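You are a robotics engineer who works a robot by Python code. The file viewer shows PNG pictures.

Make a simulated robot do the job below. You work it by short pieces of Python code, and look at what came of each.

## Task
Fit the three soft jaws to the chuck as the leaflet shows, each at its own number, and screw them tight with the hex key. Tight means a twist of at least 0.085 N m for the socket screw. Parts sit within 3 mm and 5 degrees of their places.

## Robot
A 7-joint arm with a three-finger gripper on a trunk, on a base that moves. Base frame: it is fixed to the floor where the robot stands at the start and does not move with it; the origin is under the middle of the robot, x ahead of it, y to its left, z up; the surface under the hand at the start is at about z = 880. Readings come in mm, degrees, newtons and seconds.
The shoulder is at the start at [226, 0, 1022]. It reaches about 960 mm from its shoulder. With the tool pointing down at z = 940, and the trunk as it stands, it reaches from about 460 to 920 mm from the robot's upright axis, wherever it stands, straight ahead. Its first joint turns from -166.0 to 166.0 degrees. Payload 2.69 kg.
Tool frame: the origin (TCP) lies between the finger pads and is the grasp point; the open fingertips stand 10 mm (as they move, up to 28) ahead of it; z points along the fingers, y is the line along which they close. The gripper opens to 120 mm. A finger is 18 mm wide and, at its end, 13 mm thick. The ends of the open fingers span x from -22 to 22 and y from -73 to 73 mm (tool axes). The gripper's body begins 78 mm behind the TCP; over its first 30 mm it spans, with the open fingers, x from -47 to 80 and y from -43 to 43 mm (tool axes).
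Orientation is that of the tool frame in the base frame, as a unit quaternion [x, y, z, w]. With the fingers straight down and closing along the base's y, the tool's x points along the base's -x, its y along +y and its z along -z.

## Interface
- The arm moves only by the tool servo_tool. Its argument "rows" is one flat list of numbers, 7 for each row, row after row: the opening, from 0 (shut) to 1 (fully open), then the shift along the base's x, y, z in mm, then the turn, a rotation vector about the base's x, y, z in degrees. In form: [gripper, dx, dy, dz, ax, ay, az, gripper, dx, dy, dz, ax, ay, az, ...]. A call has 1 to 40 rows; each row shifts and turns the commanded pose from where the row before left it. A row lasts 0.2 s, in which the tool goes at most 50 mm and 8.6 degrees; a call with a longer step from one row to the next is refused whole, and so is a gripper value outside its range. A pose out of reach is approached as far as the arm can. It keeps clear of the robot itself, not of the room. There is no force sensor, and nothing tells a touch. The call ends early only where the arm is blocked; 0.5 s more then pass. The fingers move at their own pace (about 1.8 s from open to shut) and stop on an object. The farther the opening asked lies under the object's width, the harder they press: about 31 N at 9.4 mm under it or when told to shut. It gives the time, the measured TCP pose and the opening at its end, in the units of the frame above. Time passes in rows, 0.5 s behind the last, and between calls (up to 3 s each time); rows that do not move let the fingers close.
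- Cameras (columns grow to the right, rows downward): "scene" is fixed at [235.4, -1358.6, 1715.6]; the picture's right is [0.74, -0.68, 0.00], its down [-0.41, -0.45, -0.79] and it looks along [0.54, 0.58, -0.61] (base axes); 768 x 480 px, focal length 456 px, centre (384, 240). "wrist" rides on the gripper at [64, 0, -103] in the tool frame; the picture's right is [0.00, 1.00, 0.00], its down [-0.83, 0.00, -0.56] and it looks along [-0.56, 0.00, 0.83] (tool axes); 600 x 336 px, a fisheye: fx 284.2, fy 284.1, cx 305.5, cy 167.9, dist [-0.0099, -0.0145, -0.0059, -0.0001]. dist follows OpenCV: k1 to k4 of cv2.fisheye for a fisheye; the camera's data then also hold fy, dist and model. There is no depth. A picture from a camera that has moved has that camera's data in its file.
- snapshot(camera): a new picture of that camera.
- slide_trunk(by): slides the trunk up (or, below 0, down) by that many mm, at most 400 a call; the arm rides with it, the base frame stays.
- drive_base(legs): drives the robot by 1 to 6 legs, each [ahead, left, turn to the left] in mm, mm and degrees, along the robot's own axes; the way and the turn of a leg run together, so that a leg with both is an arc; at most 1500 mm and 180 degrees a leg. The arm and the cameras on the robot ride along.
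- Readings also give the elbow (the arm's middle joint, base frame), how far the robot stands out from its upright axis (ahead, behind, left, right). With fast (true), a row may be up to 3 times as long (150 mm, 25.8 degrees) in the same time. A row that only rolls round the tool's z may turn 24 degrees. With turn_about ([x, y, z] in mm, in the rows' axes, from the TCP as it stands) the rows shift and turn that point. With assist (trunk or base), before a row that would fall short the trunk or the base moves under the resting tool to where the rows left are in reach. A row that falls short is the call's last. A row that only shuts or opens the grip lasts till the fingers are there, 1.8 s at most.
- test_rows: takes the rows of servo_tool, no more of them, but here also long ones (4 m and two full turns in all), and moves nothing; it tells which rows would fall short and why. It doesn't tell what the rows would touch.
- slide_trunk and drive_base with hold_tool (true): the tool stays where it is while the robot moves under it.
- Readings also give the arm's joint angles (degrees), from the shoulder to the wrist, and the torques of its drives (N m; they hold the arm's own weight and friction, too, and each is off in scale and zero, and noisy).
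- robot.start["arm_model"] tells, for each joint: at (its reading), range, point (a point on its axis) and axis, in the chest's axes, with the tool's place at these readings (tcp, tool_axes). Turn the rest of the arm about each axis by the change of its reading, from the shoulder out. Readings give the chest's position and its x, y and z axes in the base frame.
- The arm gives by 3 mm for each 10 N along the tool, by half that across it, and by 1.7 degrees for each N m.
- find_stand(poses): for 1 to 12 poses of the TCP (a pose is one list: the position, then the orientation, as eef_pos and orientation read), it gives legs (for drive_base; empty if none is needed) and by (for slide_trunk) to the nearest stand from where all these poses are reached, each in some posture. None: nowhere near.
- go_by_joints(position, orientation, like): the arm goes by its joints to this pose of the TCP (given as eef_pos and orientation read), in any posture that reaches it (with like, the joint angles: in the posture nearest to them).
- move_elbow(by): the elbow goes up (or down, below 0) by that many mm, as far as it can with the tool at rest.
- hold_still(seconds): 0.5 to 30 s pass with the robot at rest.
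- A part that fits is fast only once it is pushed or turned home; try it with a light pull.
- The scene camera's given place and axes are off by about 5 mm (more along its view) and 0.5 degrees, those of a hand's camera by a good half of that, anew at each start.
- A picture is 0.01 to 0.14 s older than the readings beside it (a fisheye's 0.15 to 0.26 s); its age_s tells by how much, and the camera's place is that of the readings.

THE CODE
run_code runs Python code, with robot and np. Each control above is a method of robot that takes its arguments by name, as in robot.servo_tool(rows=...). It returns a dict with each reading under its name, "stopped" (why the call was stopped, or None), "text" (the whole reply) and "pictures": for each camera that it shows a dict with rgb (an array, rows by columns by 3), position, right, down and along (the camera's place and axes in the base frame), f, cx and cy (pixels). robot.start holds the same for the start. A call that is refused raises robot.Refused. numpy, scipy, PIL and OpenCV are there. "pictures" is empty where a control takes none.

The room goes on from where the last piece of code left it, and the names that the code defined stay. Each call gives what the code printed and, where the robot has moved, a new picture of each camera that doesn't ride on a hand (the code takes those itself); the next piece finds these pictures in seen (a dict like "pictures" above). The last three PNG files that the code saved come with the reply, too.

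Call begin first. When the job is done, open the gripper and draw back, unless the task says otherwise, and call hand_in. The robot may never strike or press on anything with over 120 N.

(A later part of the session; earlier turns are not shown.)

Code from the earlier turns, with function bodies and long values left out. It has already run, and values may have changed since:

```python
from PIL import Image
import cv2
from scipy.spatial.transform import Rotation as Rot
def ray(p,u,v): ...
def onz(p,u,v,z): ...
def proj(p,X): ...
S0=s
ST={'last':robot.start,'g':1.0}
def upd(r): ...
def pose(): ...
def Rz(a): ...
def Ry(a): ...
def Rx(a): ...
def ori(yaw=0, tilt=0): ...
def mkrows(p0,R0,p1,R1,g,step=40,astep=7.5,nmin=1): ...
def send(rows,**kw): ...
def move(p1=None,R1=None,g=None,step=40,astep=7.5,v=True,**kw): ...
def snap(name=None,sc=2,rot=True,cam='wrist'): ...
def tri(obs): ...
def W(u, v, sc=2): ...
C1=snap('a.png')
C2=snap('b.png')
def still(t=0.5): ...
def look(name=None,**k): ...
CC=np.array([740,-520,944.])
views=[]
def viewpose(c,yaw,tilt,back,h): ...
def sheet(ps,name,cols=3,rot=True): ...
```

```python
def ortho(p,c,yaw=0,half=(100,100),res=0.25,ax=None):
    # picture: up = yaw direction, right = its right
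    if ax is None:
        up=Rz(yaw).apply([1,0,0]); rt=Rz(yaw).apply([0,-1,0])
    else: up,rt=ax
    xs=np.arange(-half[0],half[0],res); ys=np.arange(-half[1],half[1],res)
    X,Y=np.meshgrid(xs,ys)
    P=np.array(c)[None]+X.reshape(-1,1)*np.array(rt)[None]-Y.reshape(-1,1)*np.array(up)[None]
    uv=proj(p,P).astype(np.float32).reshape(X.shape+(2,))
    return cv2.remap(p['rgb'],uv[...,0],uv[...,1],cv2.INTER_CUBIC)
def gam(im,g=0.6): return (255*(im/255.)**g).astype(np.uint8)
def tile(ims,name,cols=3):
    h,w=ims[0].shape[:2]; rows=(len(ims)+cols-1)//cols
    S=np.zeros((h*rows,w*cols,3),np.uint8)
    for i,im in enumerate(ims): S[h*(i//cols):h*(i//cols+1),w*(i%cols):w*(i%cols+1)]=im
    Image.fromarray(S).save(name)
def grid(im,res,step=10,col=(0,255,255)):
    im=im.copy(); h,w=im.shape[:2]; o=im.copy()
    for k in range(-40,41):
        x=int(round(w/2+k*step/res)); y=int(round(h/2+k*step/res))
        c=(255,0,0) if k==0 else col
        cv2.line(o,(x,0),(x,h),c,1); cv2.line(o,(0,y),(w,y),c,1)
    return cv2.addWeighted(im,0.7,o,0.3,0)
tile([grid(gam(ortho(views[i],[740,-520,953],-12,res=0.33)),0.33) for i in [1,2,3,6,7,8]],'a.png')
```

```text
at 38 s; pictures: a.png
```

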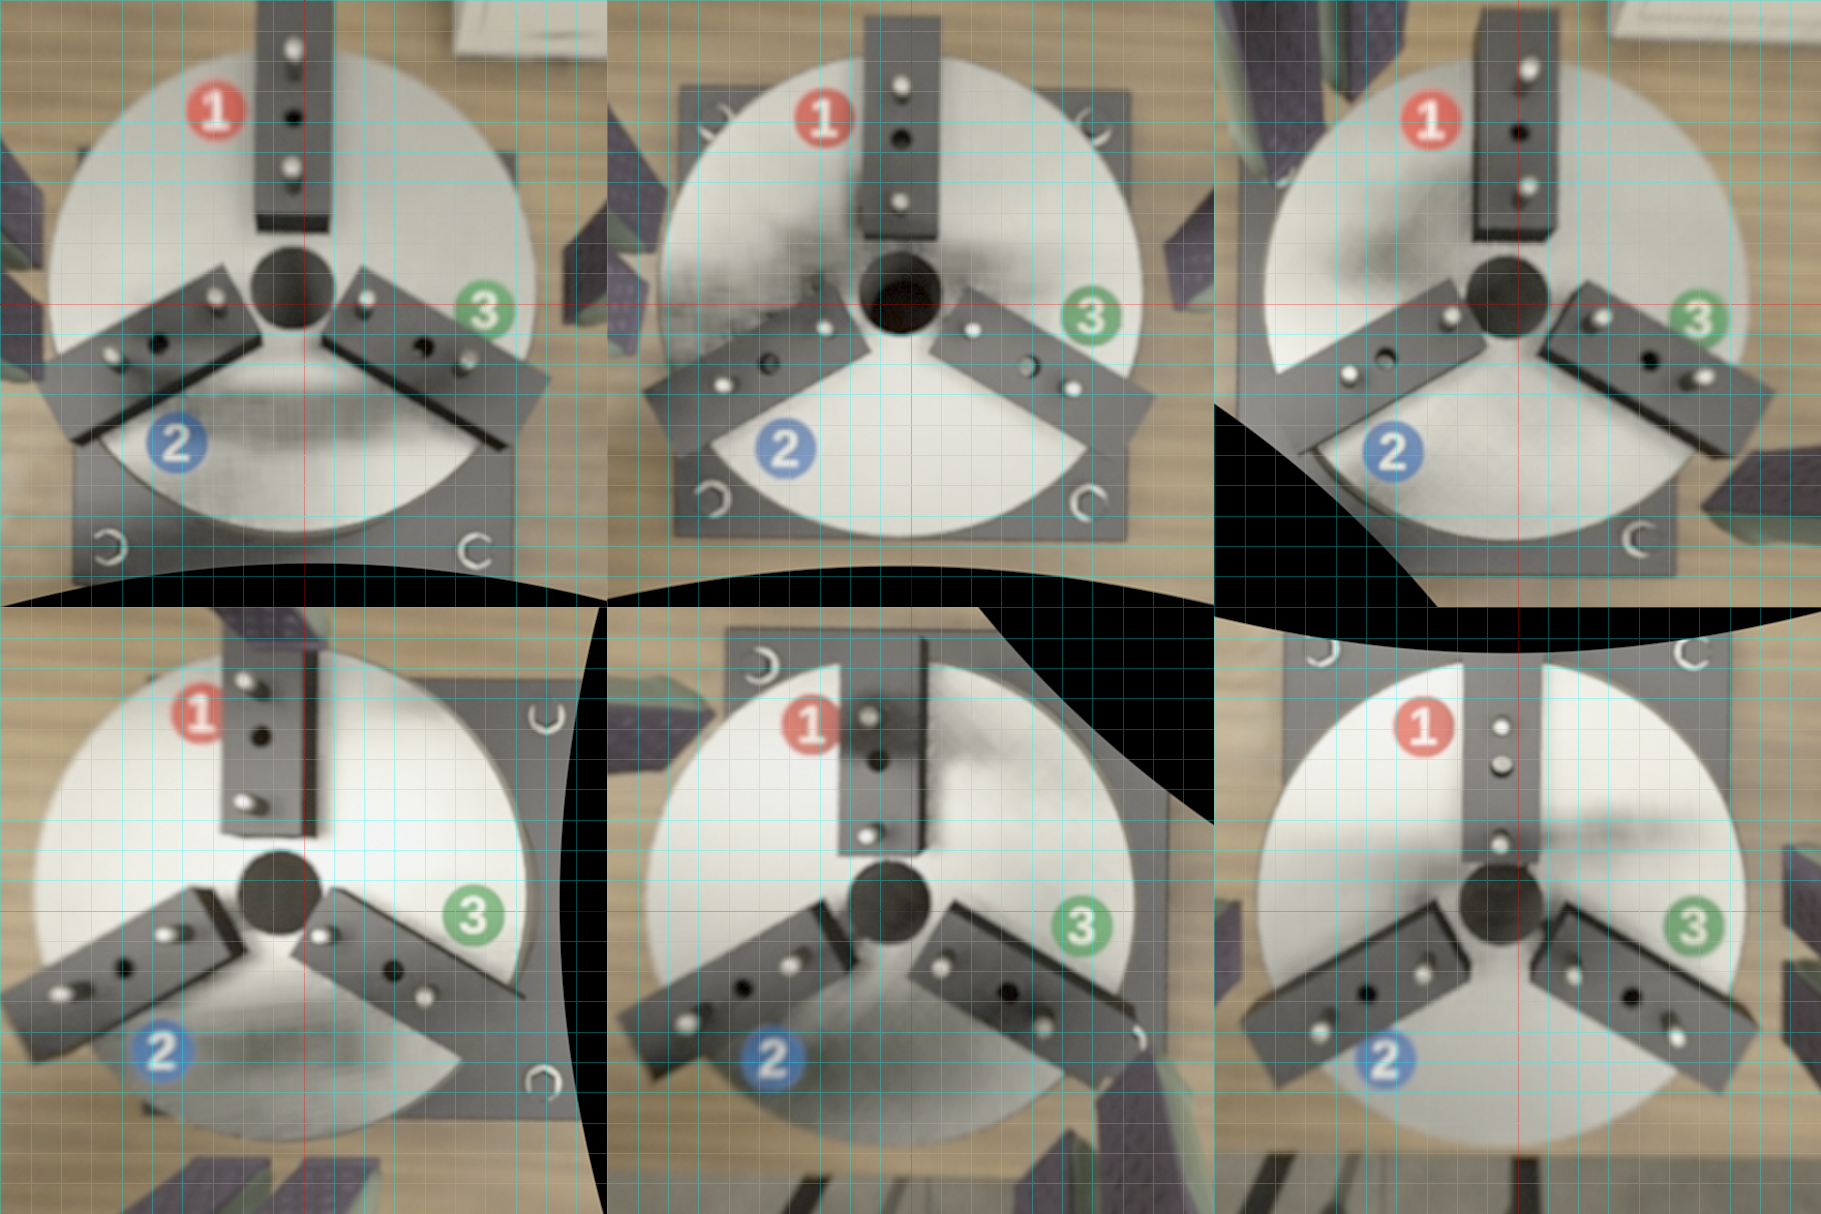

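```python
from scipy.optimize import least_squares
from scipy.ndimage import map_coordinates, gaussian_filter, gaussian_filter1d
def camR(p):
    M=np.stack([p['right'],p['down'],p['along']],1); return Rot.from_matrix(M)
def withpose(p,pos,R):
    q=dict(p); M=R.as_matrix(); q['position']=np.array(pos); q['right']=M[:,0]; q['down']=M[:,1]; q['along']=M[:,2]; return q
def pert(p,x):
    return withpose(p,np.array(p['position'])+x[:3],Rot.from_rotvec(np.radians(x[3:6]))*camR(p))
# nominal hand-eye
HE=[]
for p in views:
    Rt=Rot.from_quat(p['quat']); HE.append(np.r_[Rt.inv().apply(p['position']-p['tcp']),(Rt.inv()*camR(p)).as_rotvec(degrees=True)])
HE=np.array(HE); print(HE)
def chan(p,kind):
    key='_ch'+kind
    if key not in p:
        a=p['rgb'].astype(float)
        if kind=='g': c=a.mean(2)
        elif kind=='R': c=a[...,0]-(a[...,1]+a[...,2])/2
        elif kind=='G': c=a[...,1]-(a[...,0]+a[...,2])/2
        elif kind=='B': c=a[...,2]-(a[...,0]+a[...,1])/2
        p[key]=gaussian_filter(c,0.6)
    return p[key]
def findedges(p,X,T,Nrm,kind,pol,w=4,thr=3):
    # X points, T tangents, Nrm outward dirs; pol=+1: brighter outward
    uv=proj(p,X); t=proj(p,X+0.1*T)-uv; t/=np.linalg.norm(t,axis=1)[:,None]+1e-12
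    n=np.stack([-t[:,1],t[:,0]],1); sg=np.sign(((proj(p,X+0.1*Nrm)-uv)*n).sum(1)); n*=sg[:,None]
    ss=np.arange(-w-1,w+1.01,0.25); C=chan(p,kind); prof=0
    for dt in (-0.7,0,0.7):
        pts=uv[:,None]+ss[None,:,None]*n[:,None]+dt*t[:,None]
        prof=prof+map_coordinates(C,[pts[...,1],pts[...,0]],order=1,mode='nearest')/3
    g=gaussian_filter1d(prof,2.5,axis=1,order=1,mode='nearest')*4
    g=np.abs(g) if pol==0 else g*pol
    gi=g[:,4:-4]; k=gi.argmax(1)+4; ii=np.arange(len(X))
    a,b,c=g[ii,k-1],g[ii,k],g[ii,k+1]; off=0.5*(a-c)/np.minimum(a-2*b+c,-1e-9)
    s=ss[k]+0.25*np.clip(off,-1,1)
    ok=(b>thr)&(k>4)&(k<len(ss)-5)&(uv[:,0]>5)&(uv[:,0]<594)&(uv[:,1]>4)&(uv[:,1]<331)
    return uv+s[:,None]*n,n,ok
def circ(c,r,a):
    a=np.radians(a); N=np.stack([np.cos(a),np.sin(a),0*a],1); T=np.stack([-np.sin(a),np.cos(a),0*a],1)
    return np.array(c)+r*N,T,N
# mask of the open gripper (in rotated 2x display coordinates)
def mkmask(polys):
    m=np.zeros((672,1200),np.uint8)
    for q in polys: cv2.fillPoly(m,[np.array(q,np.int32)],1)
    return cv2.dilate(m[::-1,::-1][::2,::2].copy(),np.ones((9,9),np.uint8))>0
MOPEN=mkmask([[(0,0),(1200,0),(1200,95),(0,95)],[(200,90),(340,90),(295,170),(365,300),(345,390),(328,458),(280,452),(120,330)],[(880,90),(960,90),(1035,260),(900,405),(848,412),(832,345),(912,215)]])
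def unmasked(uv,m):
    u=np.clip(uv[:,0].round().astype(int),0,599); v=np.clip(uv[:,1].round().astype(int),0,335)
    return ~m[v,u]
G=dict(cx=744.,cy=-515.,z=952.,yaw=-12.5,R=80.,rh=14.,lr=63.,la=23.5,lrad=10.,hm=9.,w=12.,r0=19.,r1=88.,rs=51.,rsr=3.)
def chuckmodel(G,cam):
    c=np.array([G['cx'],G['cy'],G['z']]); out=[]
    a=np.concatenate([np.arange(20,101,3.)+120*k for k in range(3)])+G['yaw']
    out.append((*circ(c,G['R'],a),'g',-1,'rim'))
    out.append((*circ(c,G['rh'],np.arange(0,360,10.)),'g',1,'bore'))
    for k,kind in enumerate('RBG'):
        an=G['yaw']+120*k; e=Rz(an).apply([1,0,0]); f=Rz(an).apply([0,1,0]); up=np.array([0,0,1.])
        out.append((*circ(c+Rz(an+G['la']).apply([G['lr'],0,0]),G['lrad'],an+np.arange(-30,211,15.)),kind,-1,'lab'))
        for sgn in (1,-1):
            rr=np.arange(24,72,3.); near=((cam-c)@f*sgn>G['w'])
            X=c+rr[:,None]*e+sgn*G['w']*f+(0 if near else G['hm'])*up
            out.append((X,np.tile(e,(len(rr),1)),np.tile(sgn*f,(len(rr),1)),'g',1,'side'))
        out.append((*circ(c+G['rs']*e+G['hm']*up,G['rsr'],np.arange(0,360,30.)),'g',1,'tap'))
    return out
def measure(p,model,w,mask=None):
    obs=[]
    for X,T,N,kind,pol,nm in model:
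        e,n,ok=findedges(p,X,T,N,kind,pol,w=min(w,2.5) if nm=='tap' else w,thr=2.0 if nm=='tap' else 3)
        if mask is not None: ok&=unmasked(e,mask)
        obs.append((e,n,ok))
    return obs
def resid(p,model,obs):
    return np.concatenate([((proj(p,m[0])-e)*n).sum(1)[ok] for m,(e,n,ok) in zip(model,obs)])
def fitview(p,G,ws=(9,5,3),mask=MOPEN,x0=None,mf=None):
    x=np.zeros(6) if x0 is None else x0.copy()
    for w in ws:
        m=(mf or chuckmodel)(G,p['position']); q=pert(p,x); obs=measure(q,m,w,mask)
        f=lambda x:np.r_[resid(pert(p,x),m,obs),x[:3]/10,x[3:]/3]
        sol=least_squares(f,x,loss='soft_l1',f_scale=0.3); x=sol.x
    r=resid(pert(p,x),m,obs)
    return x,np.median(np.abs(r)),len(r)
for p in views: chan(p,'g');chan(p,'R');chan(p,'G');chan(p,'B')
XS=[]
for p in views:
    x,md,n=fitview(p,G); XS.append(x); print(x,round(md,2),n)
```

```text
[[  65.      0.72 -103.34  -26.64  -26.46   86.84]
 [  64.46    0.76 -103.34  -26.63  -26.33   87.07]
 [  64.49    0.45 -100.68  -26.42  -26.47   86.89]
 [  66.68   -1.06 -102.52  -26.45  -26.45   86.75]
 [  63.33    0.32 -102.58  -26.68  -26.35   86.78]
 [  64.15    0.3  -104.38  -26.69  -26.48   87.01]
 [  63.57   -0.47 -105.66  -26.52  -26.48   86.91]
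 [  62.47   -0.62 -104.9   -26.56  -26.31   86.98]
 [  64.4    -1.54 -103.88  -26.58  -26.26   86.95]
 [  62.98   -1.03 -103.29  -26.43  -26.41   86.96]]
[-3.26  4.36 -2.26 -0.3  -0.61 -0.02] 0.23 279
[-2.7   3.5  -2.87 -0.35 -0.5  -0.03] 0.29 267
[-0.78  2.89 -1.06 -0.15 -0.31 -0.02] 0.27 261
[ 0.63  4.17 -2.61 -0.68 -0.28 -0.1 ] 0.36 265
[-4.08  1.52 -3.36  0.22 -0.71 -0.14] 0.33 273
[-1.59 -1.8  -3.3   0.43 -0.17 -0.04] 0.27 277
[-3.   -1.26 -4.64  0.47 -0.05 -0.02] 0.44 271
[ 0.56 -2.37 -3.76  0.61  0.27  0.07] 0.32 245
[ 0.34 -0.43 -2.52  0.24  0.05 -0.04] 0.37 267
[ 4.69 -2.15 -3.36  0.24  0.98 -0.03] 0.2 272
at 38 s; pictures: none, as the robot has not moved
```

```python
for i in range(5):
    r=still(0.5); q=robot.snapshot(camera='wrist'); p=q['pictures']['wrist']
    print(r['eef_pos'],r['orientation'],p['position'],p['right'],r['joint angles'],r['chest position'],r['robot x, y, heading'])
print(q.keys())
```

```text
[759.2, -523.3, 1055.4] [0.995, -0.104, 0.001, -0.001] [ 820.7 -535.5 1158.7] [-0.2  -0.98 -0.  ] [-43.4, 118.1, 69.2, 103.6, 57.4, 101.1, -68.9] [292.4, -296.0, 1021.3] [168.2, -272.0, -11.9]
[759.2, -523.3, 1055.3] [0.995, -0.104, 0.001, -0.001] [ 820.8 -535.5 1158.7] [-0.2  -0.98 -0.  ] [-43.4, 118.0, 69.2, 103.6, 57.4, 101.1, -68.9] [292.4, -296.0, 1021.3] [168.2, -272.0, -11.9]
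[759.2, -523.3, 1055.3] [0.995, -0.104, 0.001, -0.001] [ 820.8 -535.5 1158.7] [-0.2  -0.98 -0.  ] [-43.4, 118.0, 69.2, 103.6, 57.4, 101.1, -68.9] [292.4, -296.0, 1021.3] [168.2, -272.0, -11.9]
[759.2, -523.3, 1055.3] [0.995, -0.104, 0.001, -0.001] [ 820.8 -535.5 1158.7] [-0.2  -0.98 -0.  ] [-43.4, 118.0, 69.2, 103.6, 57.4, 101.1, -68.9] [292.4, -296.0, 1021.3] [168.2, -272.0, -11.9]
[759.2, -523.3, 1055.3] [0.995, -0.104, 0.001, -0.001] [ 820.8 -535.5 1158.7] [-0.2  -0.98 -0.  ] [-43.4, 118.0, 69.2, 103.6, 57.4, 101.1, -68.9] [292.4, -296.0, 1021.3] [168.2, -272.0, -11.9]
dict_keys(['stopped', 'text', 'taken', 'pictures'])
at 40 s; pictures: scene
```

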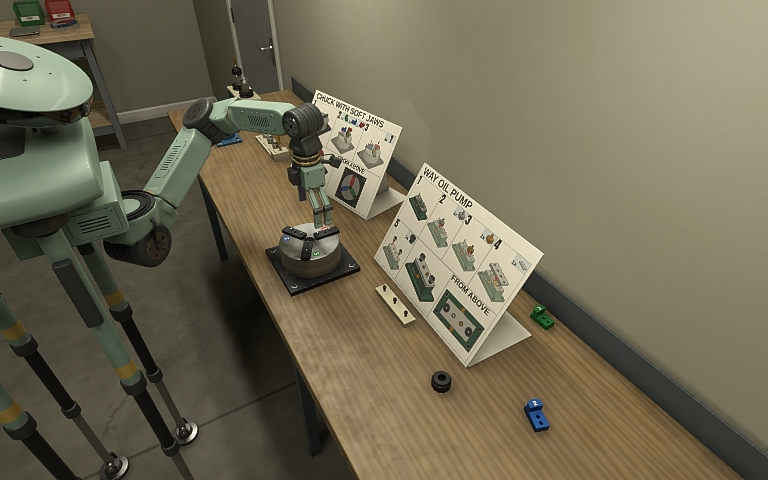

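```python
names=['cx','cy','z','yaw','R','rh','lr','la','lrad','hm','w','rs','rsr']
def globalBA(views,G,XS,he,iters=2,w=3):
    for it in range(iters):
        obs=[measure(pert(p,x),chuckmodel(G,p['position']),w,MOPEN) for p,x in zip(views,XS)]
        def unpack(v):
            g=dict(G); g.update(dict(zip(names,v[:len(names)]))); return g,v[len(names):len(names)+6],v[len(names)+6:].reshape(-1,6)
        def f(v):
            g,h,xs=unpack(v); out=[]
            for p,x,o in zip(views,xs,obs):
                r=resid(pert(p,x),chuckmodel(g,p['position']),o)/0.3
                out.append(np.sign(r)*np.sqrt(2*(np.sqrt(1+r*r)-1))*0.5)
                Rc=camR(p); out.append((x[:3]-Rc.apply(h[:3]))/0.8); out.append((x[3:]-Rc.apply(h[3:]))/0.15)
            out.append(h[:3]/3); out.append(h[3:]/0.4)
            return np.concatenate(out)
        v0=np.r_[[G[n] for n in names],he,np.ravel(XS)]
        sol=least_squares(f,v0,max_nfev=15); G,he,XS=unpack(sol.x)
    return G,XS,he
import time; t0=time.time()
G,XS,he=globalBA(views,G,XS,np.zeros(6))
print(time.time()-t0,{k:round(v,2) for k,v in G.items()},he)
for p,x in zip(views,XS):
    Rc=camR(p); q=pert(p,x); m=chuckmodel(G,p['position']); r=resid(q,m,measure(q,m,3,MOPEN))
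    print(x[:3]-Rc.apply(he[:3]),x[3:]-Rc.apply(he[3:]),np.median(np.abs(r)).round(2))
```

```text
37.68686318397522 {'cx': np.float64(743.91), 'cy': np.float64(-516.16), 'z': np.float64(957.76), 'yaw': np.float64(-12.41), 'R': np.float64(78.46), 'rh': np.float64(13.6), 'lr': np.float64(62.36), 'la': np.float64(24.01), 'lrad': np.float64(9.83), 'hm': np.float64(9.54), 'w': np.float64(11.93), 'r0': 19.0, 'r1': 88.0, 'rs': np.float64(46.46), 'rsr': np.float64(2.99)} [ 1.53 -0.85 -0.59 -0.43 -0.   -0.18]
[-0.31  0.48  0.49] [0.   0.01 0.01] 0.12
[-0.19 -0.15  0.4 ] [-0.1   0.02  0.03] 0.1
[ 0.12 -0.29  1.15] [0.03 0.07 0.01] 0.13
[ 0.68 -0.58  0.6 ] [-0.12 -0.11 -0.06] 0.13
[-0.23  0.2   0.11] [ 0.04 -0.06 -0.06] 0.12
[ 0.5  -0.35 -0.72] [-0.09 -0.04 -0.01] 0.11
[-0.74  0.16 -1.28] [-0.06  0.11  0.01] 0.1
[ 0.22  0.24 -0.43] [ 0.02 -0.02  0.09] 0.12
[-0.81  0.81 -0.05] [ 0.05 -0.02  0.03] 0.12
[ 0.75 -0.55 -0.27] [-0.08  0.09 -0.02] 0.14
at 40 s; pictures: none, as the robot has not moved
```

```python
def overlay(p,polys,name=None,sc=3,crop=None,g=0.7,rot=True,cols=None,pts=True):
    im=cv2.resize(gam(p['rgb'],g),None,fx=sc,fy=sc,interpolation=cv2.INTER_CUBIC)
    for i,X in enumerate(polys):
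        uv=(proj(p,X)+0.5)*sc-0.5; col=cols[i] if cols else (255,255,0)
        if pts:
            for u in uv: cv2.circle(im,(int(u[0]*16),int(u[1]*16)),14,col,-1,cv2.LINE_AA,4)
        else: cv2.polylines(im,[(uv*16).astype(np.int32)],False,col,1,cv2.LINE_AA,4)
    if rot: im=im[::-1,::-1]
    if crop: im=im[crop[1]*sc:crop[3]*sc,crop[0]*sc:crop[2]*sc]
    im=np.ascontiguousarray(im)
    if name: Image.fromarray(im).save(name)
    return im
ims=[overlay(pert(views[i],XS[i]),[m[0] for m in chuckmodel(G,views[i]['position'])],crop=(150,60,450,336)) for i in (1,2,6,7)]
tile(ims,'a.png',2)
T_nom=np.array([64,0,-103.]); R_nom=Rot.from_rotvec(HE[:,3:].mean(0),degrees=True); print(R_nom.as_matrix())
specs=[(-12,0,20,110),(-12,0,20,65),(-12,-20,-5,70),(-55,0,20,70),(30,0,20,70),(78,0,20,100),(78,0,20,60),(125,0,20,70),(168,0,20,70),(168,0,20,110)]
cp,cR=viewpose(CC,*specs[0]); cmds=[(cp,cR)]
for k in range(1,10):
    p1,R1=viewpose(CC,*specs[k]); cp=cp+p1-views[k-1]['tcp']; cR=R1*Rot.from_quat(views[k-1]['quat']).inv()*cR; cmds.append((cp,cR))
for p,x,(cp,cR) in zip(views,XS,cmds):
    q=pert(p,x); Rc=camR(q)*Rot.from_rotvec(he[3:],degrees=True).inv(); Rt=Rc*R_nom.inv(); t=q['position']-Rc.apply(he[:3])-Rt.apply(T_nom)
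    print('vis-cmd',t-cp,(Rt*cR.inv()).as_rotvec(degrees=True),'  vis-read',t-p['tcp'],(Rt*Rot.from_quat(p['quat']).inv()).as_rotvec(degrees=True))
```

```text
[[ 0.   -0.83 -0.56]
 [ 1.    0.    0.  ]
 [-0.   -0.56  0.83]]
vis-cmd [-1.81  1.57  1.02] [-0.15 -0.18  0.02]   vis-read [-0.97  1.43  0.92] [-0.02 -0.08  0.07]
vis-cmd [-1.79  0.83  0.53] [-0.22 -0.2   0.38]   vis-read [-0.52  0.64  0.73] [ 0.03  0.01 -0.09]
vis-cmd [-1.15  0.7   0.69] [ 0.06 -0.08 -0.07]   vis-read [-1.29  0.27 -0.91] [-0.09  0.14  0.05]
vis-cmd [-1.79  1.96  0.59] [-0.42 -0.16  0.  ]   vis-read [-1.7   0.72  0.29] [-0.19  0.02  0.07]
vis-cmd [-1.2   0.66 -0.27] [ 0.25 -0.22  0.4 ]   vis-read [ 0.27  1.12 -0.17] [ 0.13 -0.08  0.09]
vis-cmd [-0.91  1.63  0.72] [0.18 0.25 0.27]   vis-read [ 0.3  -0.37  0.72] [ 0.05 -0.   -0.11]
vis-cmd [-0.99  1.84  0.01] [0.47 0.16 0.35]   vis-read [-0.23  0.37  1.31] [-0.05  0.03 -0.01]
vis-cmd [-0.33  2.03 -0.29] [0.34 0.26 0.24]   vis-read [-0.2   1.68  1.41] [-0.07  0.    0.05]
vis-cmd [-0.96  2.28  0.14] [0.15 0.27 0.28]   vis-read [0.03 2.08 0.74] [-0.07 -0.08  0.03]
vis-cmd [-1.26  1.79  0.6 ] [0.31 0.22 0.24]   vis-read [-0.01  0.72  0.  ] [-0.02 -0.01 -0.08]
at 40 s; pictures: a.png
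```

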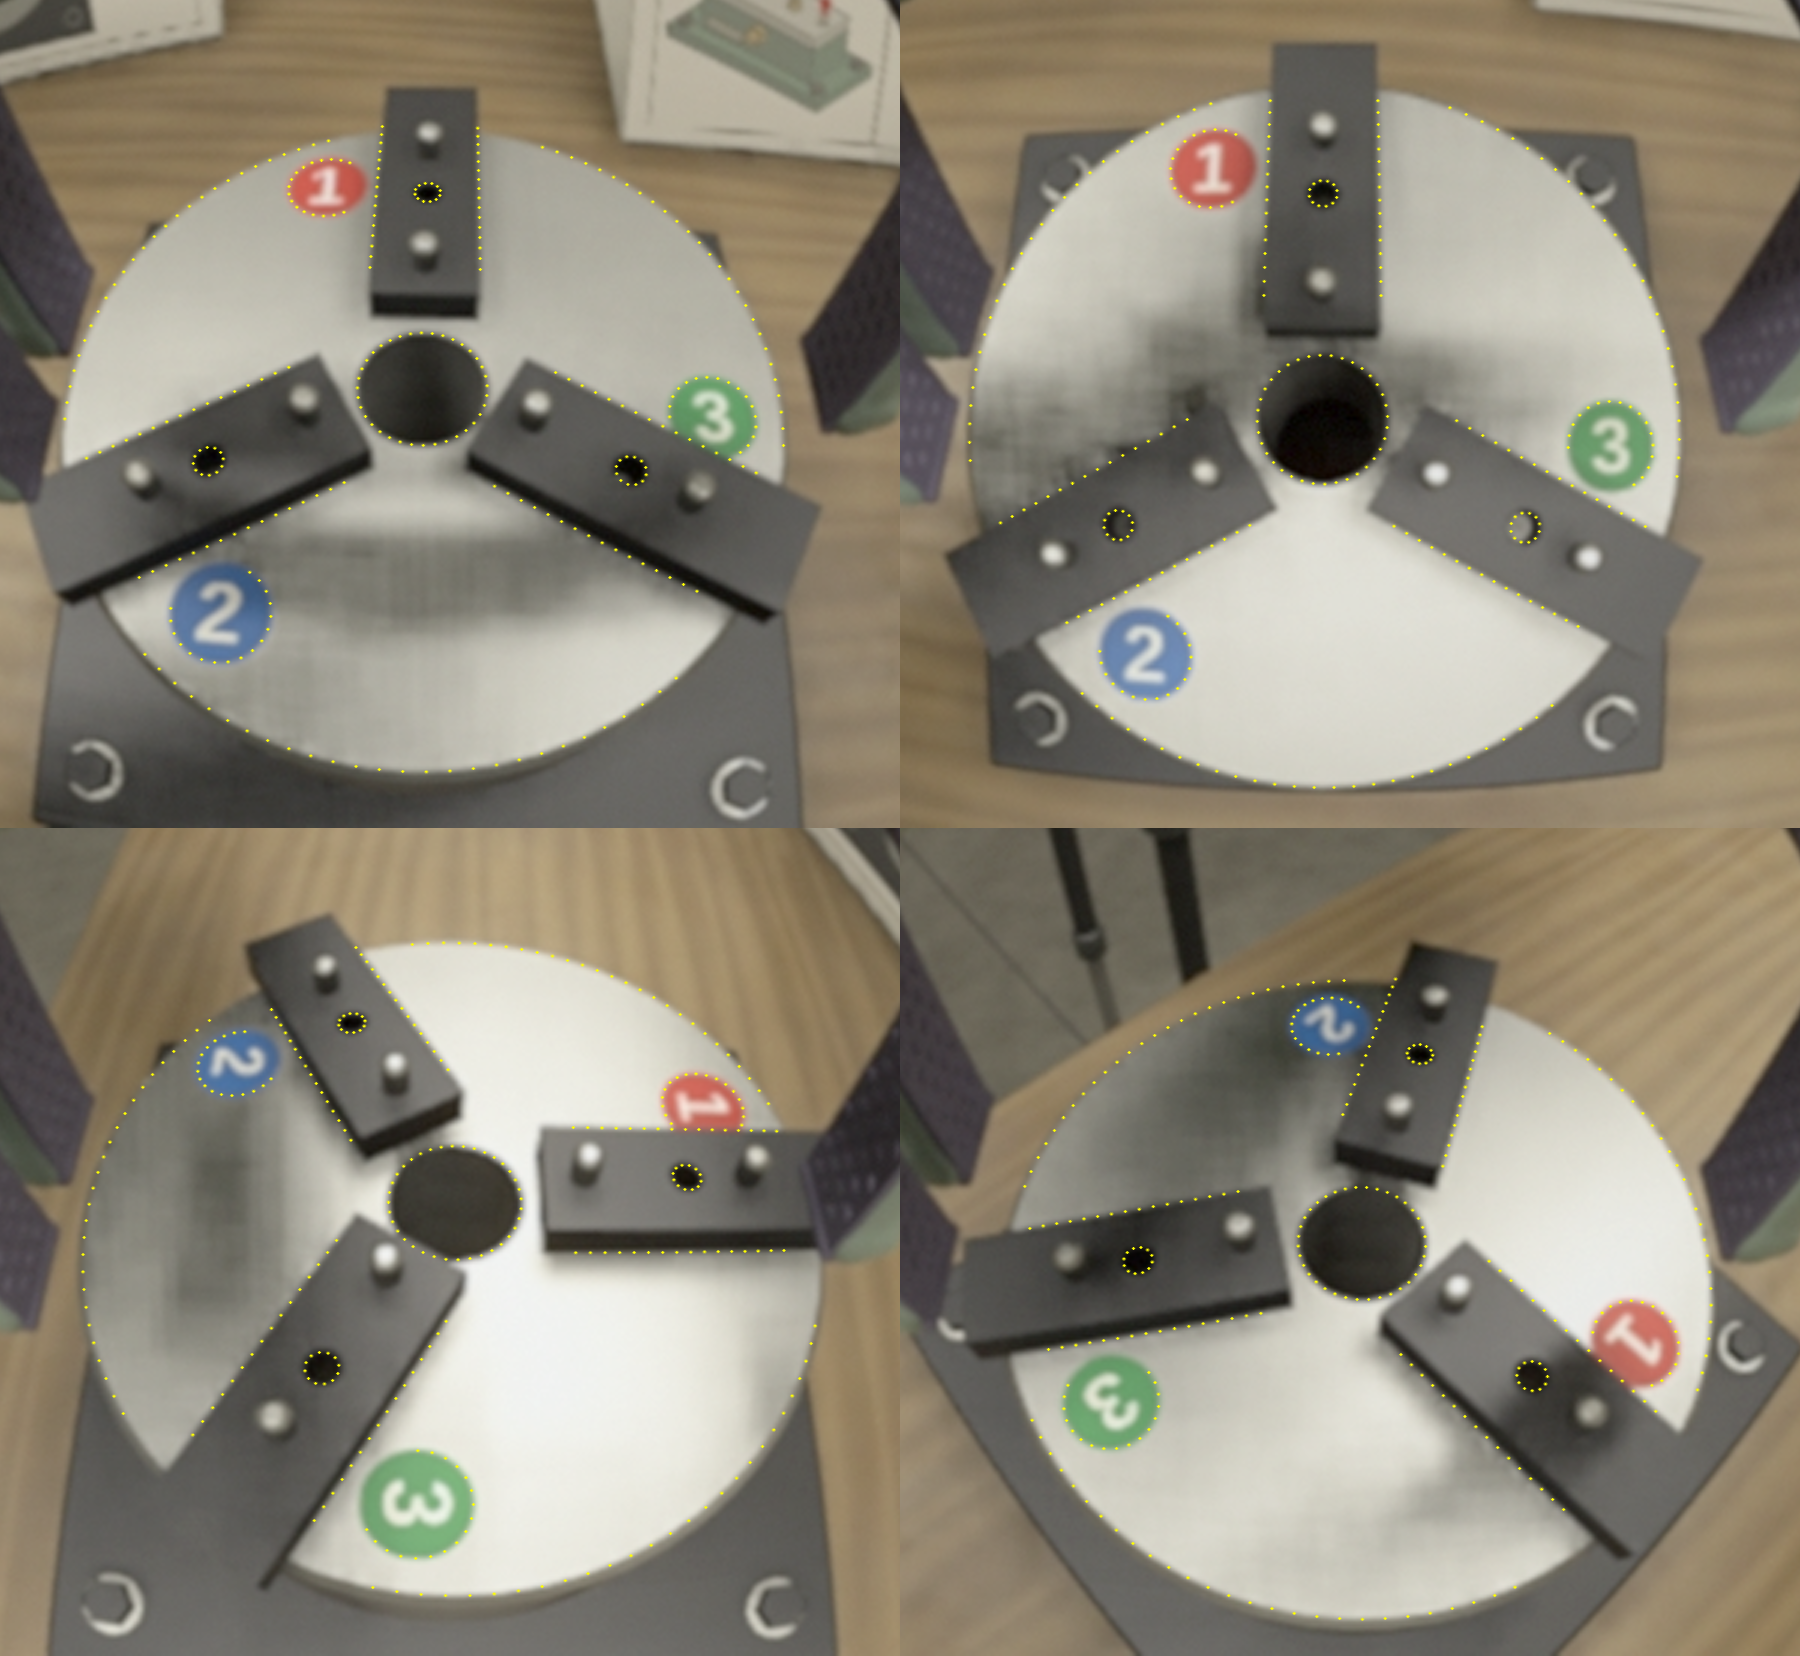

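```python
HEv=he.copy()
def corr(p):
    Rc=camR(p); q=withpose(p,p['position']+Rc.apply(HEv[:3]),Rc*Rot.from_rotvec(HEv[3:],degrees=True)); return q
T_tc=T_nom+R_nom.apply(HEv[:3]); R_tc=R_nom*Rot.from_rotvec(HEv[3:],degrees=True)
def toolpose(q):
    Rt=camR(q)*R_tc.inv(); return q['position']-Rt.apply(T_tc),Rt
def camat(p,t,Rt): return withpose(p,np.array(t)+Rt.apply(T_tc),Rt*R_tc)
VC=[pert(p,x) for p,x in zip(views,XS)]
c0=np.array([G['cx'],G['cy'],G['z']])
def blob(p,uv,r=5,sign=1):
    C=chan(p,'g')*sign; u,v=int(round(uv[0])),int(round(uv[1]))
    w=C[v-r:v+r+1,u-r:u+r+1]; t=(w.max()+np.median(w))/2; w=np.clip(w-t,0,None); yy,xx=np.mgrid[-r:r+1,-r:r+1]
    return u+(w*xx).sum()/w.sum(),v+(w*yy).sum()/w.sum()
for k in range(3):
    an=G['yaw']+120*k
    for r in (26,60):
        X=c0+Rz(an).apply([r,0,17])
        for it in range(2): X,res=tri([(q,*blob(q,proj(q,X)[0],6)) for q in VC])
        print(k,Rz(an).inv().apply(X-c0),res.mean().round(2))
CMD={'p':cmds[-1][0]+[-1.2,1.5,0.4],'R':Rot.from_rotvec([0.1,0.05,0.2],degrees=True)*cmds[-1][1]}
def resync():
    p,R=pose(); CMD['p']=p; CMD['R']=R
def move(p1=None,R1=None,g=None,step=40,astep=7.5,v=True,nmin=1,**kw):
    p0,R0=CMD['p'],CMD['R']
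    p1=p0 if p1 is None else np.array(p1,float)
    if R1 is None: R1=R0
    if g is not None: ST['g']=g
    r=send(mkrows(p0,R0,p1,R1,ST['g'],step,astep,nmin),**kw)
    p,R=pose(); CMD['p']=p1; CMD['R']=R1
    if r['stopped']: print(r['text']); resync()
    if v: print('at',p,'err',p-p1,'aerr',(R*R1.inv()).as_rotvec(degrees=True),'gap',r['finger_gap'],'q',r['joint angles'],'t',r['clock'])
    return r
def look(name=None,**k):
    r=still(0.5); p=snap(name,**k); p['tcp']=np.array(r['eef_pos']); p['quat']=np.array(r['orientation']); p['q']=r['joint angles']; p['gap']=r['finger_gap']
    p['cmd']=(CMD['p'].copy(),CMD['R']); p['raw']=(p['position'],camR(p)); p['tq']=r['joint torques']
    q=corr(p); t,Rt=toolpose(q)
    Rm=Rot.concatenate([Rt,Rot.from_quat(p['quat'])]).mean()
    p['tool']=((t+p['tcp'])/2,Rm)
    return camat(p,*p['tool'])
for a,b in [(0,0)]:
    print(onz(VC[4],*W(2*(1128-600),2*(601-336)),905),onz(VC[4],*W(2*(1152-600),2*(623-336)),905))
move([740,-540,1060],ori(78)); move([720,-620,1060],ori(-12))
move([735,-770,1010],ori(-12)); SA=look('b.png')
```

```text
0 [25.16  0.19 16.74] 0.26
0 [59.31  0.11 16.63] 0.25
1 [25.27 -0.16 16.66] 0.31
1 [59.46 -0.22 16.73] 0.26
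2 [25.07  0.   16.72] 0.24
2 [59.45  0.   16.59] 0.42
[ 806.54 -743.24  905.  ] [ 796.69 -791.84  905.  ]
at [ 739.8 -541.3 1061.3] err [-0.2 -1.3  1.3] aerr [ 0.09  0.07 -0.18] gap 120.0 q [-36.7, 109.9, 62.9, 104.4, 62.3, 109.4, 12.5] t 43.0
at [ 719.9 -621.2 1058.7] err [-0.1 -1.2 -1.3] aerr [ 0.46 -0.05 -0.17] gap 120.0 q [-22.9, 110.4, 65.9, 98.0, 65.2, 109.7, 96.2] t 46.0
at [ 735.2 -770.1 1010.1] err [ 0.2 -0.1  0.1] aerr [ 0.57 -0.06 -0.06] gap 120.0 q [0.8, 108.6, 79.1, 75.2, 74.3, 105.3, 100.0] t 47.3
at 48 s; pictures: scene, b.png
```

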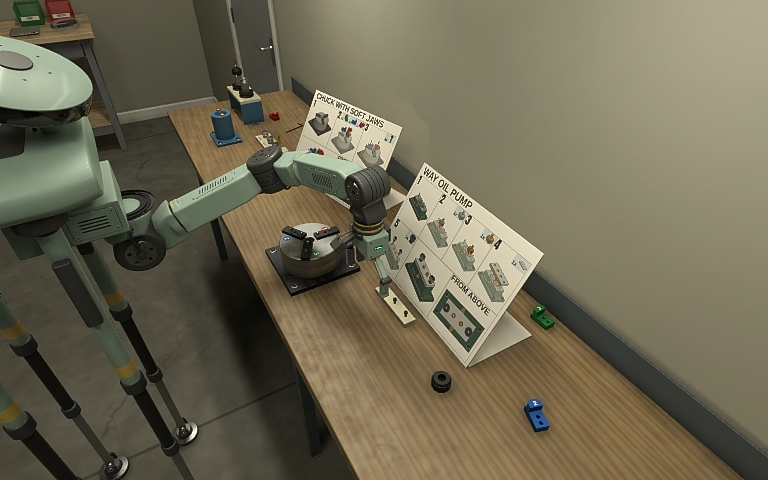

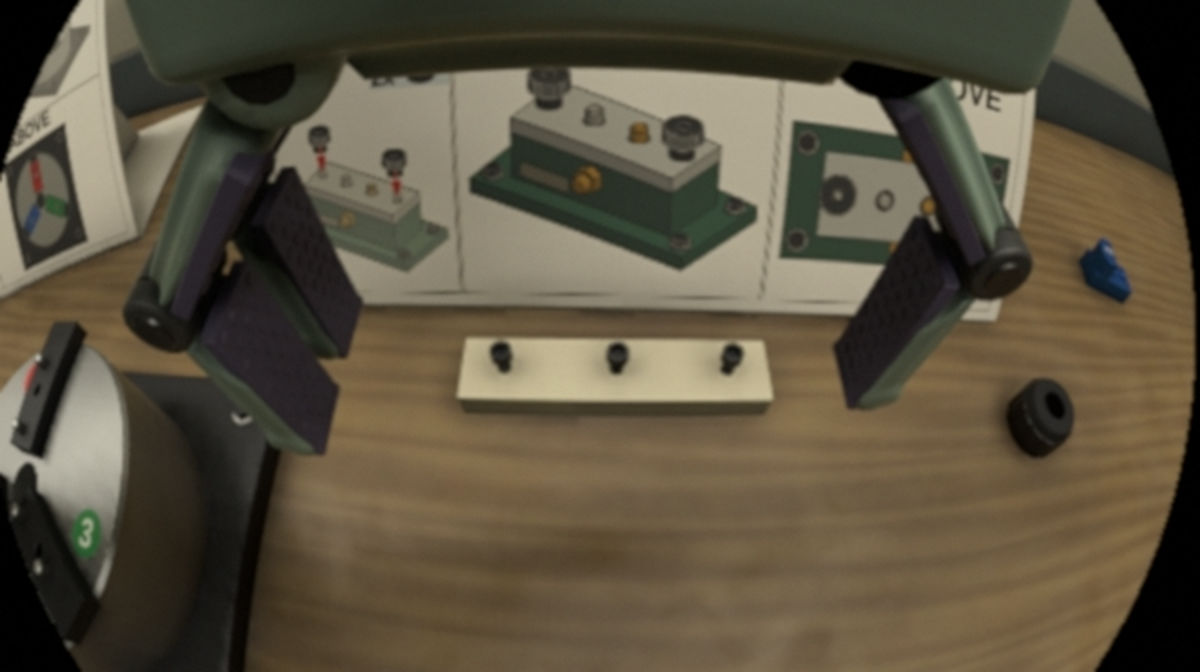

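```python
BY=-12.4
def B(a,b,z): return Rz(BY).apply([a,b,z])
def iB(p): return Rz(BY).inv().apply(np.array(p,float))
def basepos():
    x,y,h=ST['last']['robot x, y, heading']; return iB([x,y,0])[:2],h
def drive(a,b,**kw):
    x,y,h=ST['last']['robot x, y, heading']; d=Rz(h).inv().apply(B(a,b,0)-[x,y,0])
    r=upd(robot.drive_base(legs=[[float(d[0]),float(d[1]),0.0]],**kw)); resync()
    print('base',basepos(),'stopped',r['stopped'],'tool',iB(r['eef_pos']),'elbow',iB(r['elbow']),r['clock']); return r
move(B(800,-400,1080),ori(BY))
drive(280,-1100)
move(B(980,-1050,1080),ori(BY)); JA=look('b.png')
```

```text
at [ 694.8 -563.6 1080.7] err [-0.64 -1.14  0.7 ] aerr [-0.18 -0.56 -0.  ] gap 120.0 q [-31.5, 110.1, 58.3, 106.2, 60.1, 112.0, 93.9] t 49.4
base (array([  274.32, -1096.78]), -12.5) stopped None tool [  851.39 -1276.15  1081.1 ] elbow [ 798.16 -952.53 1161.2 ] 56.6
at [  731.7 -1234.   1079.6] err [ 0.03  1.95 -0.4 ] aerr [-0.11  0.01 -0.34] gap 120.0 q [-54.9, 111.7, 67.2, 88.9, 67.0, 111.5, 137.4] t 58.4
at 59 s; pictures: scene, b.png
```

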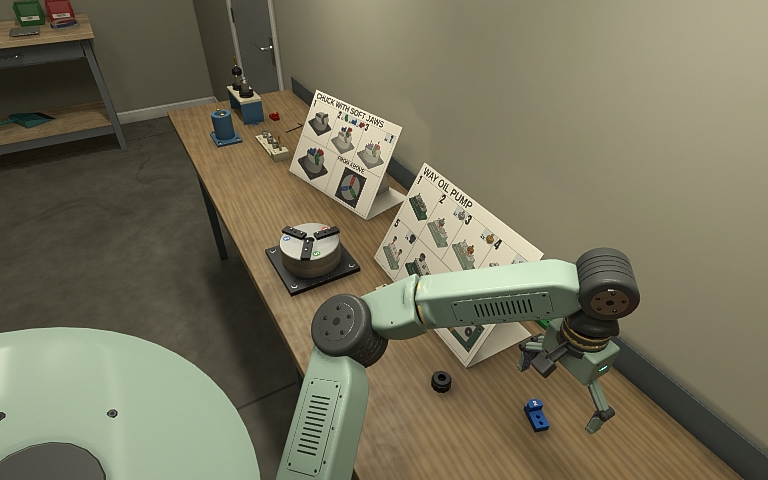

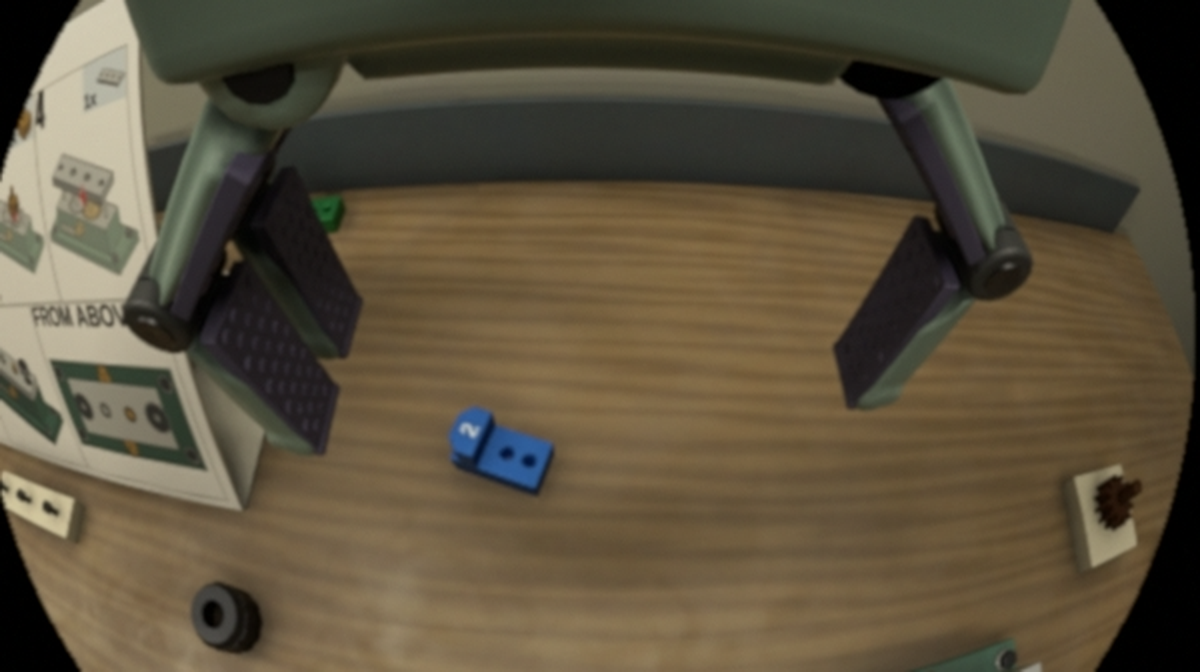

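```python
def oz(p,u,v,z,sc=2): return onz(p,*W(u,v,sc),z)
for n,a in dict(h1=(507,453,896),h2=(529,461,896),two=(468,430,910),leafR=(243,507,880),back=(600,181,880),gear=(1110,520,900),pump=(1005,655,895),ring=(225,615,895),green=(330,212,895)).items(): print(n,iB(oz(JA,*a)))
print(iB(tri([(JA,*W(507,453)),(S0,537.9,416.7)])[0]))
jb=oz(JA,500,450,895)
move(jb+Rz(BY).apply([-20,0,75]),ori(BY)); J1=look('a.png')
move(jb+Rz(20).apply([-15,0,65]),ori(20)); J2=look('b.png')
```

```text
h1 [ 1031.64 -1002.75   896.  ]
h2 [ 1027.21 -1015.02   896.  ]
two [1038.53 -982.99  910.  ]
leafR [ 990.81 -833.45  880.  ]
back [ 1272.28 -1055.72   880.  ]
gear [  947.84 -1419.     900.  ]
pump [  885.13 -1289.82   895.  ]
ring [ 919.64 -844.01  895.  ]
green [1228.97 -839.41  895.  ]
[ 1025.56 -1003.44   907.99]
at [  775.6 -1193.    969.2] err [-0.06 -0.02 -0.8 ] aerr [ 0.11 -0.01 -0.34] gap 120.0 q [-58.8, 106.0, 78.4, 91.2, 73.6, 100.7, 144.7] t 60.1
at [  780.8 -1200.1   959. ] err [-0.3   2.31 -1.  ] aerr [ 0.25 -0.07 -0.19] gap 120.0 q [-57.7, 107.8, 81.8, 90.6, 72.2, 97.9, 112.4] t 62.1
at 63 s; pictures: scene, a.png, b.png
```

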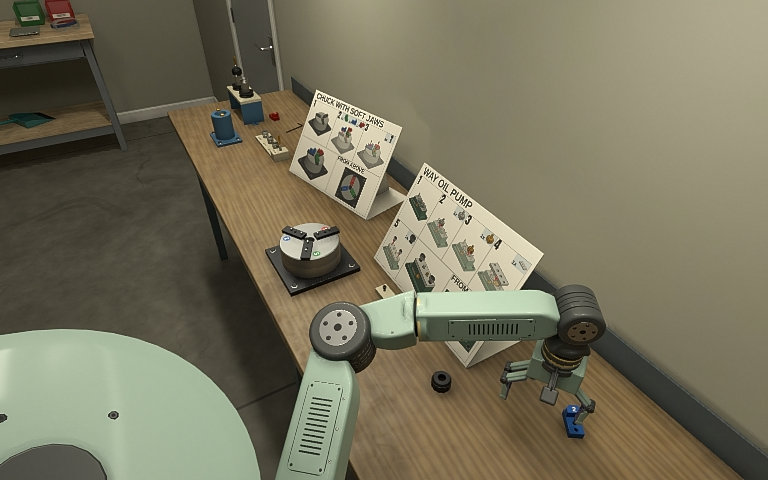

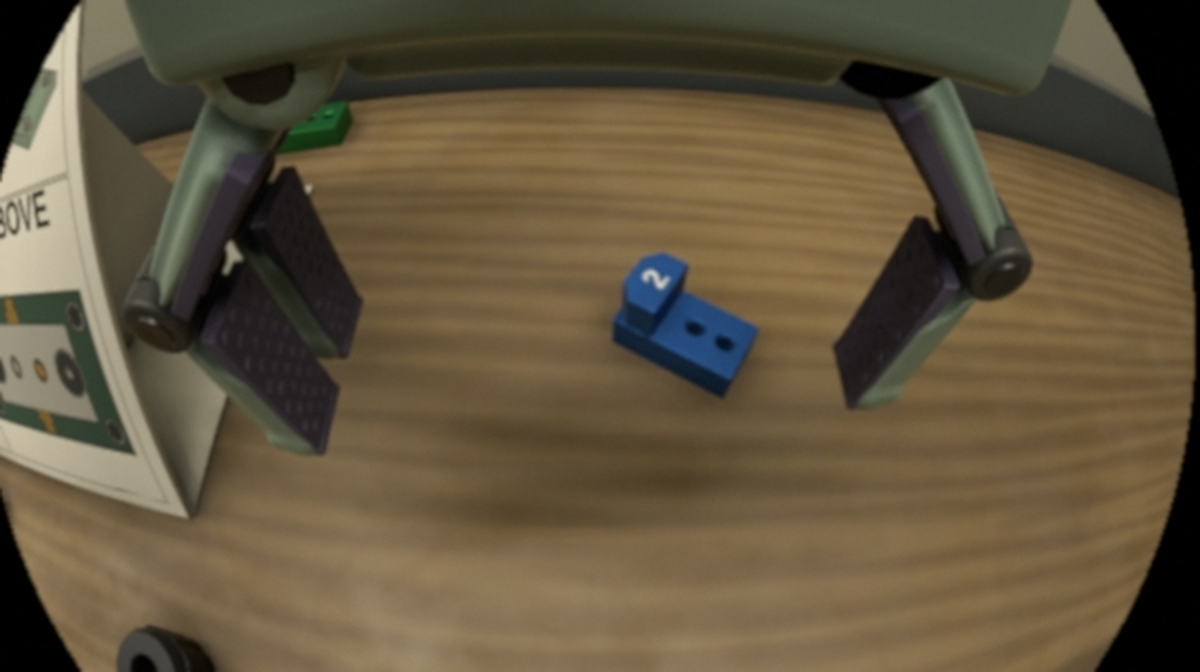

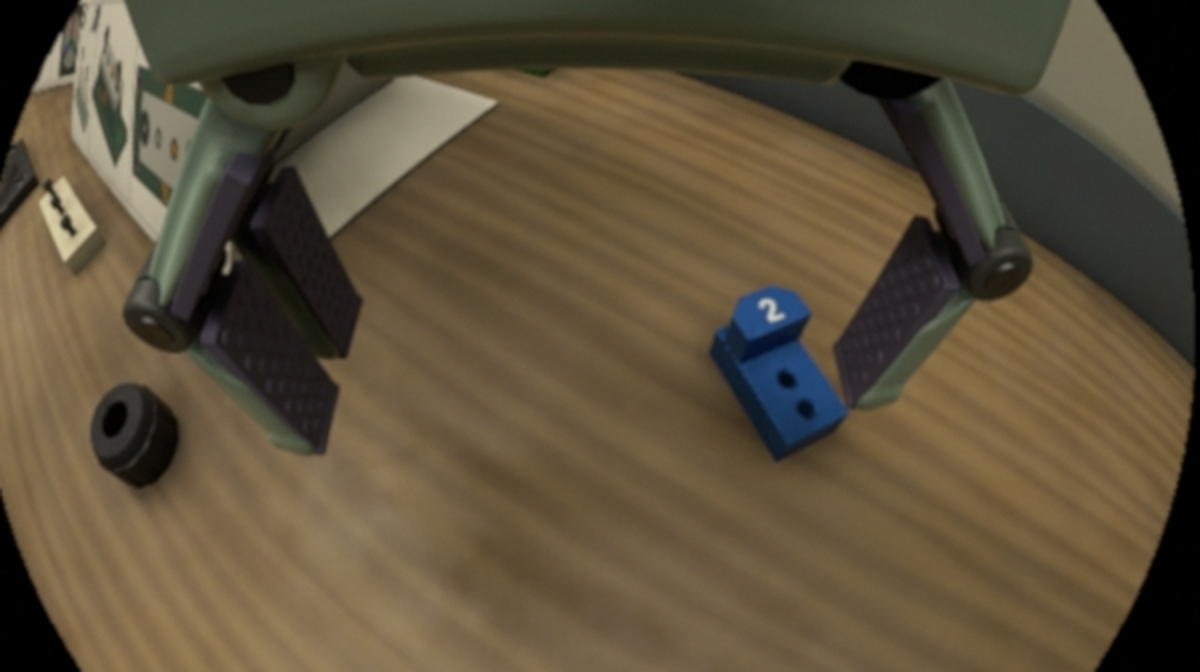

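```python
h1,r=tri([(J1,*W(695,328)),(J2,*W(786,378))]); print(h1,iB(h1),r)
h2,r=tri([(J1,*W(725,343)),(J2,*W(806,408))]); print(h2,iB(h2),r)
print(tri([(J1,*W(655,278)),(J2,*W(770,310))]))
print(tri([(J1,*W(724,396)),(J2,*W(778,460))]))
h1=oz(J2,786,378,895);h2=oz(J2,806,408,895); d=h1-h2; jy=np.degrees(np.arctan2(d[1],d[0])); print(h1,h2,jy,np.linalg.norm(d))
move(h1+Rz(jy).apply([-5,0,55]),ori(jy)); J3=look('a.png')
```

```text
[  862.27 -1264.84   843.66] [ 1113.76 -1050.17   843.66] [4.3  4.74]
[  850.33 -1276.93   843.3 ] [ 1104.7  -1064.55   843.3 ] [4.14 4.63]
(array([  884.72, -1248.73,   860.09]), array([4.11, 4.48]))
(array([  830.27, -1272.8 ,   825.58]), array([4.07, 4.52]))
[  832.51 -1256.21   895.  ] [  822.94 -1265.37   895.  ] 43.76007149247533 13.246925057965793
at [  829.5 -1259.3   948.5] err [ 0.6   0.37 -1.5 ] aerr [0.21 0.09 0.03] gap 120.0 q [-45.3, 108.3, 87.5, 77.9, 72.7, 96.2, 89.9] t 63.8
at 64 s; pictures: scene, a.png
```

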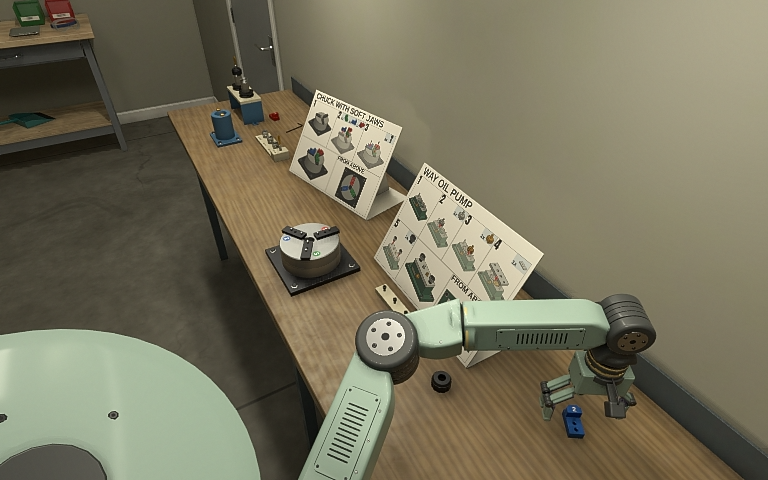

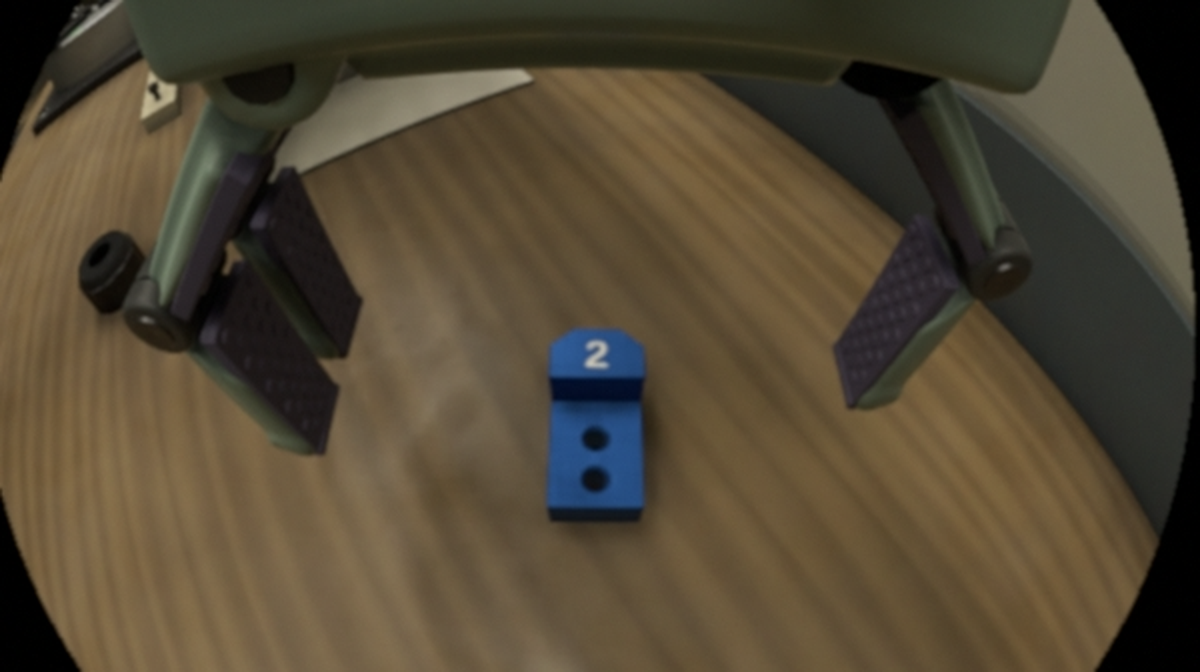

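```python
move(h1+Rz(jy+60).apply([0,0,50]),ori(jy+60)); J4=look('a.png')
move(h1+Rz(jy-70).apply([-25,0,45]),ori(jy-70)); J5=look('b.png')
def zoom(p,X,half=45,sc=8,g=0.7):
    uv=proj(p,X)[0]; u,v=599-uv[0],335-uv[1]
    im=gam(p['rgb'],g)[::-1,::-1]
    M=np.array([[1/sc,0,u-half],[0,1/sc,v-half]])
    return cv2.warpAffine(np.ascontiguousarray(im),M,(2*half*sc,2*half*sc),flags=cv2.INTER_CUBIC|cv2.WARP_INVERSE_MAP)
tile([zoom(p,h1+Rz(jy).apply([5,0,0]),60,6) for p in (J2,J3,J4,J5)],'c.png',2)
```

```text
at [  833.6 -1256.1   943.6] err [ 1.09  0.11 -1.4 ] aerr [0.23 0.11 0.05] gap 120.0 q [-45.2, 111.8, 93.3, 77.4, 68.1, 91.8, 31.8] t 66.4
at [  813.1 -1243.8   938. ] err [ 3.01  1.36 -2.  ] aerr [-0.25 -0.06  0.  ] gap 120.0 q [-49.3, 103.2, 82.3, 84.0, 77.4, 98.6, 157.2] t 70.9
at 71 s; pictures: scene, a.png, b.png, c.png
```

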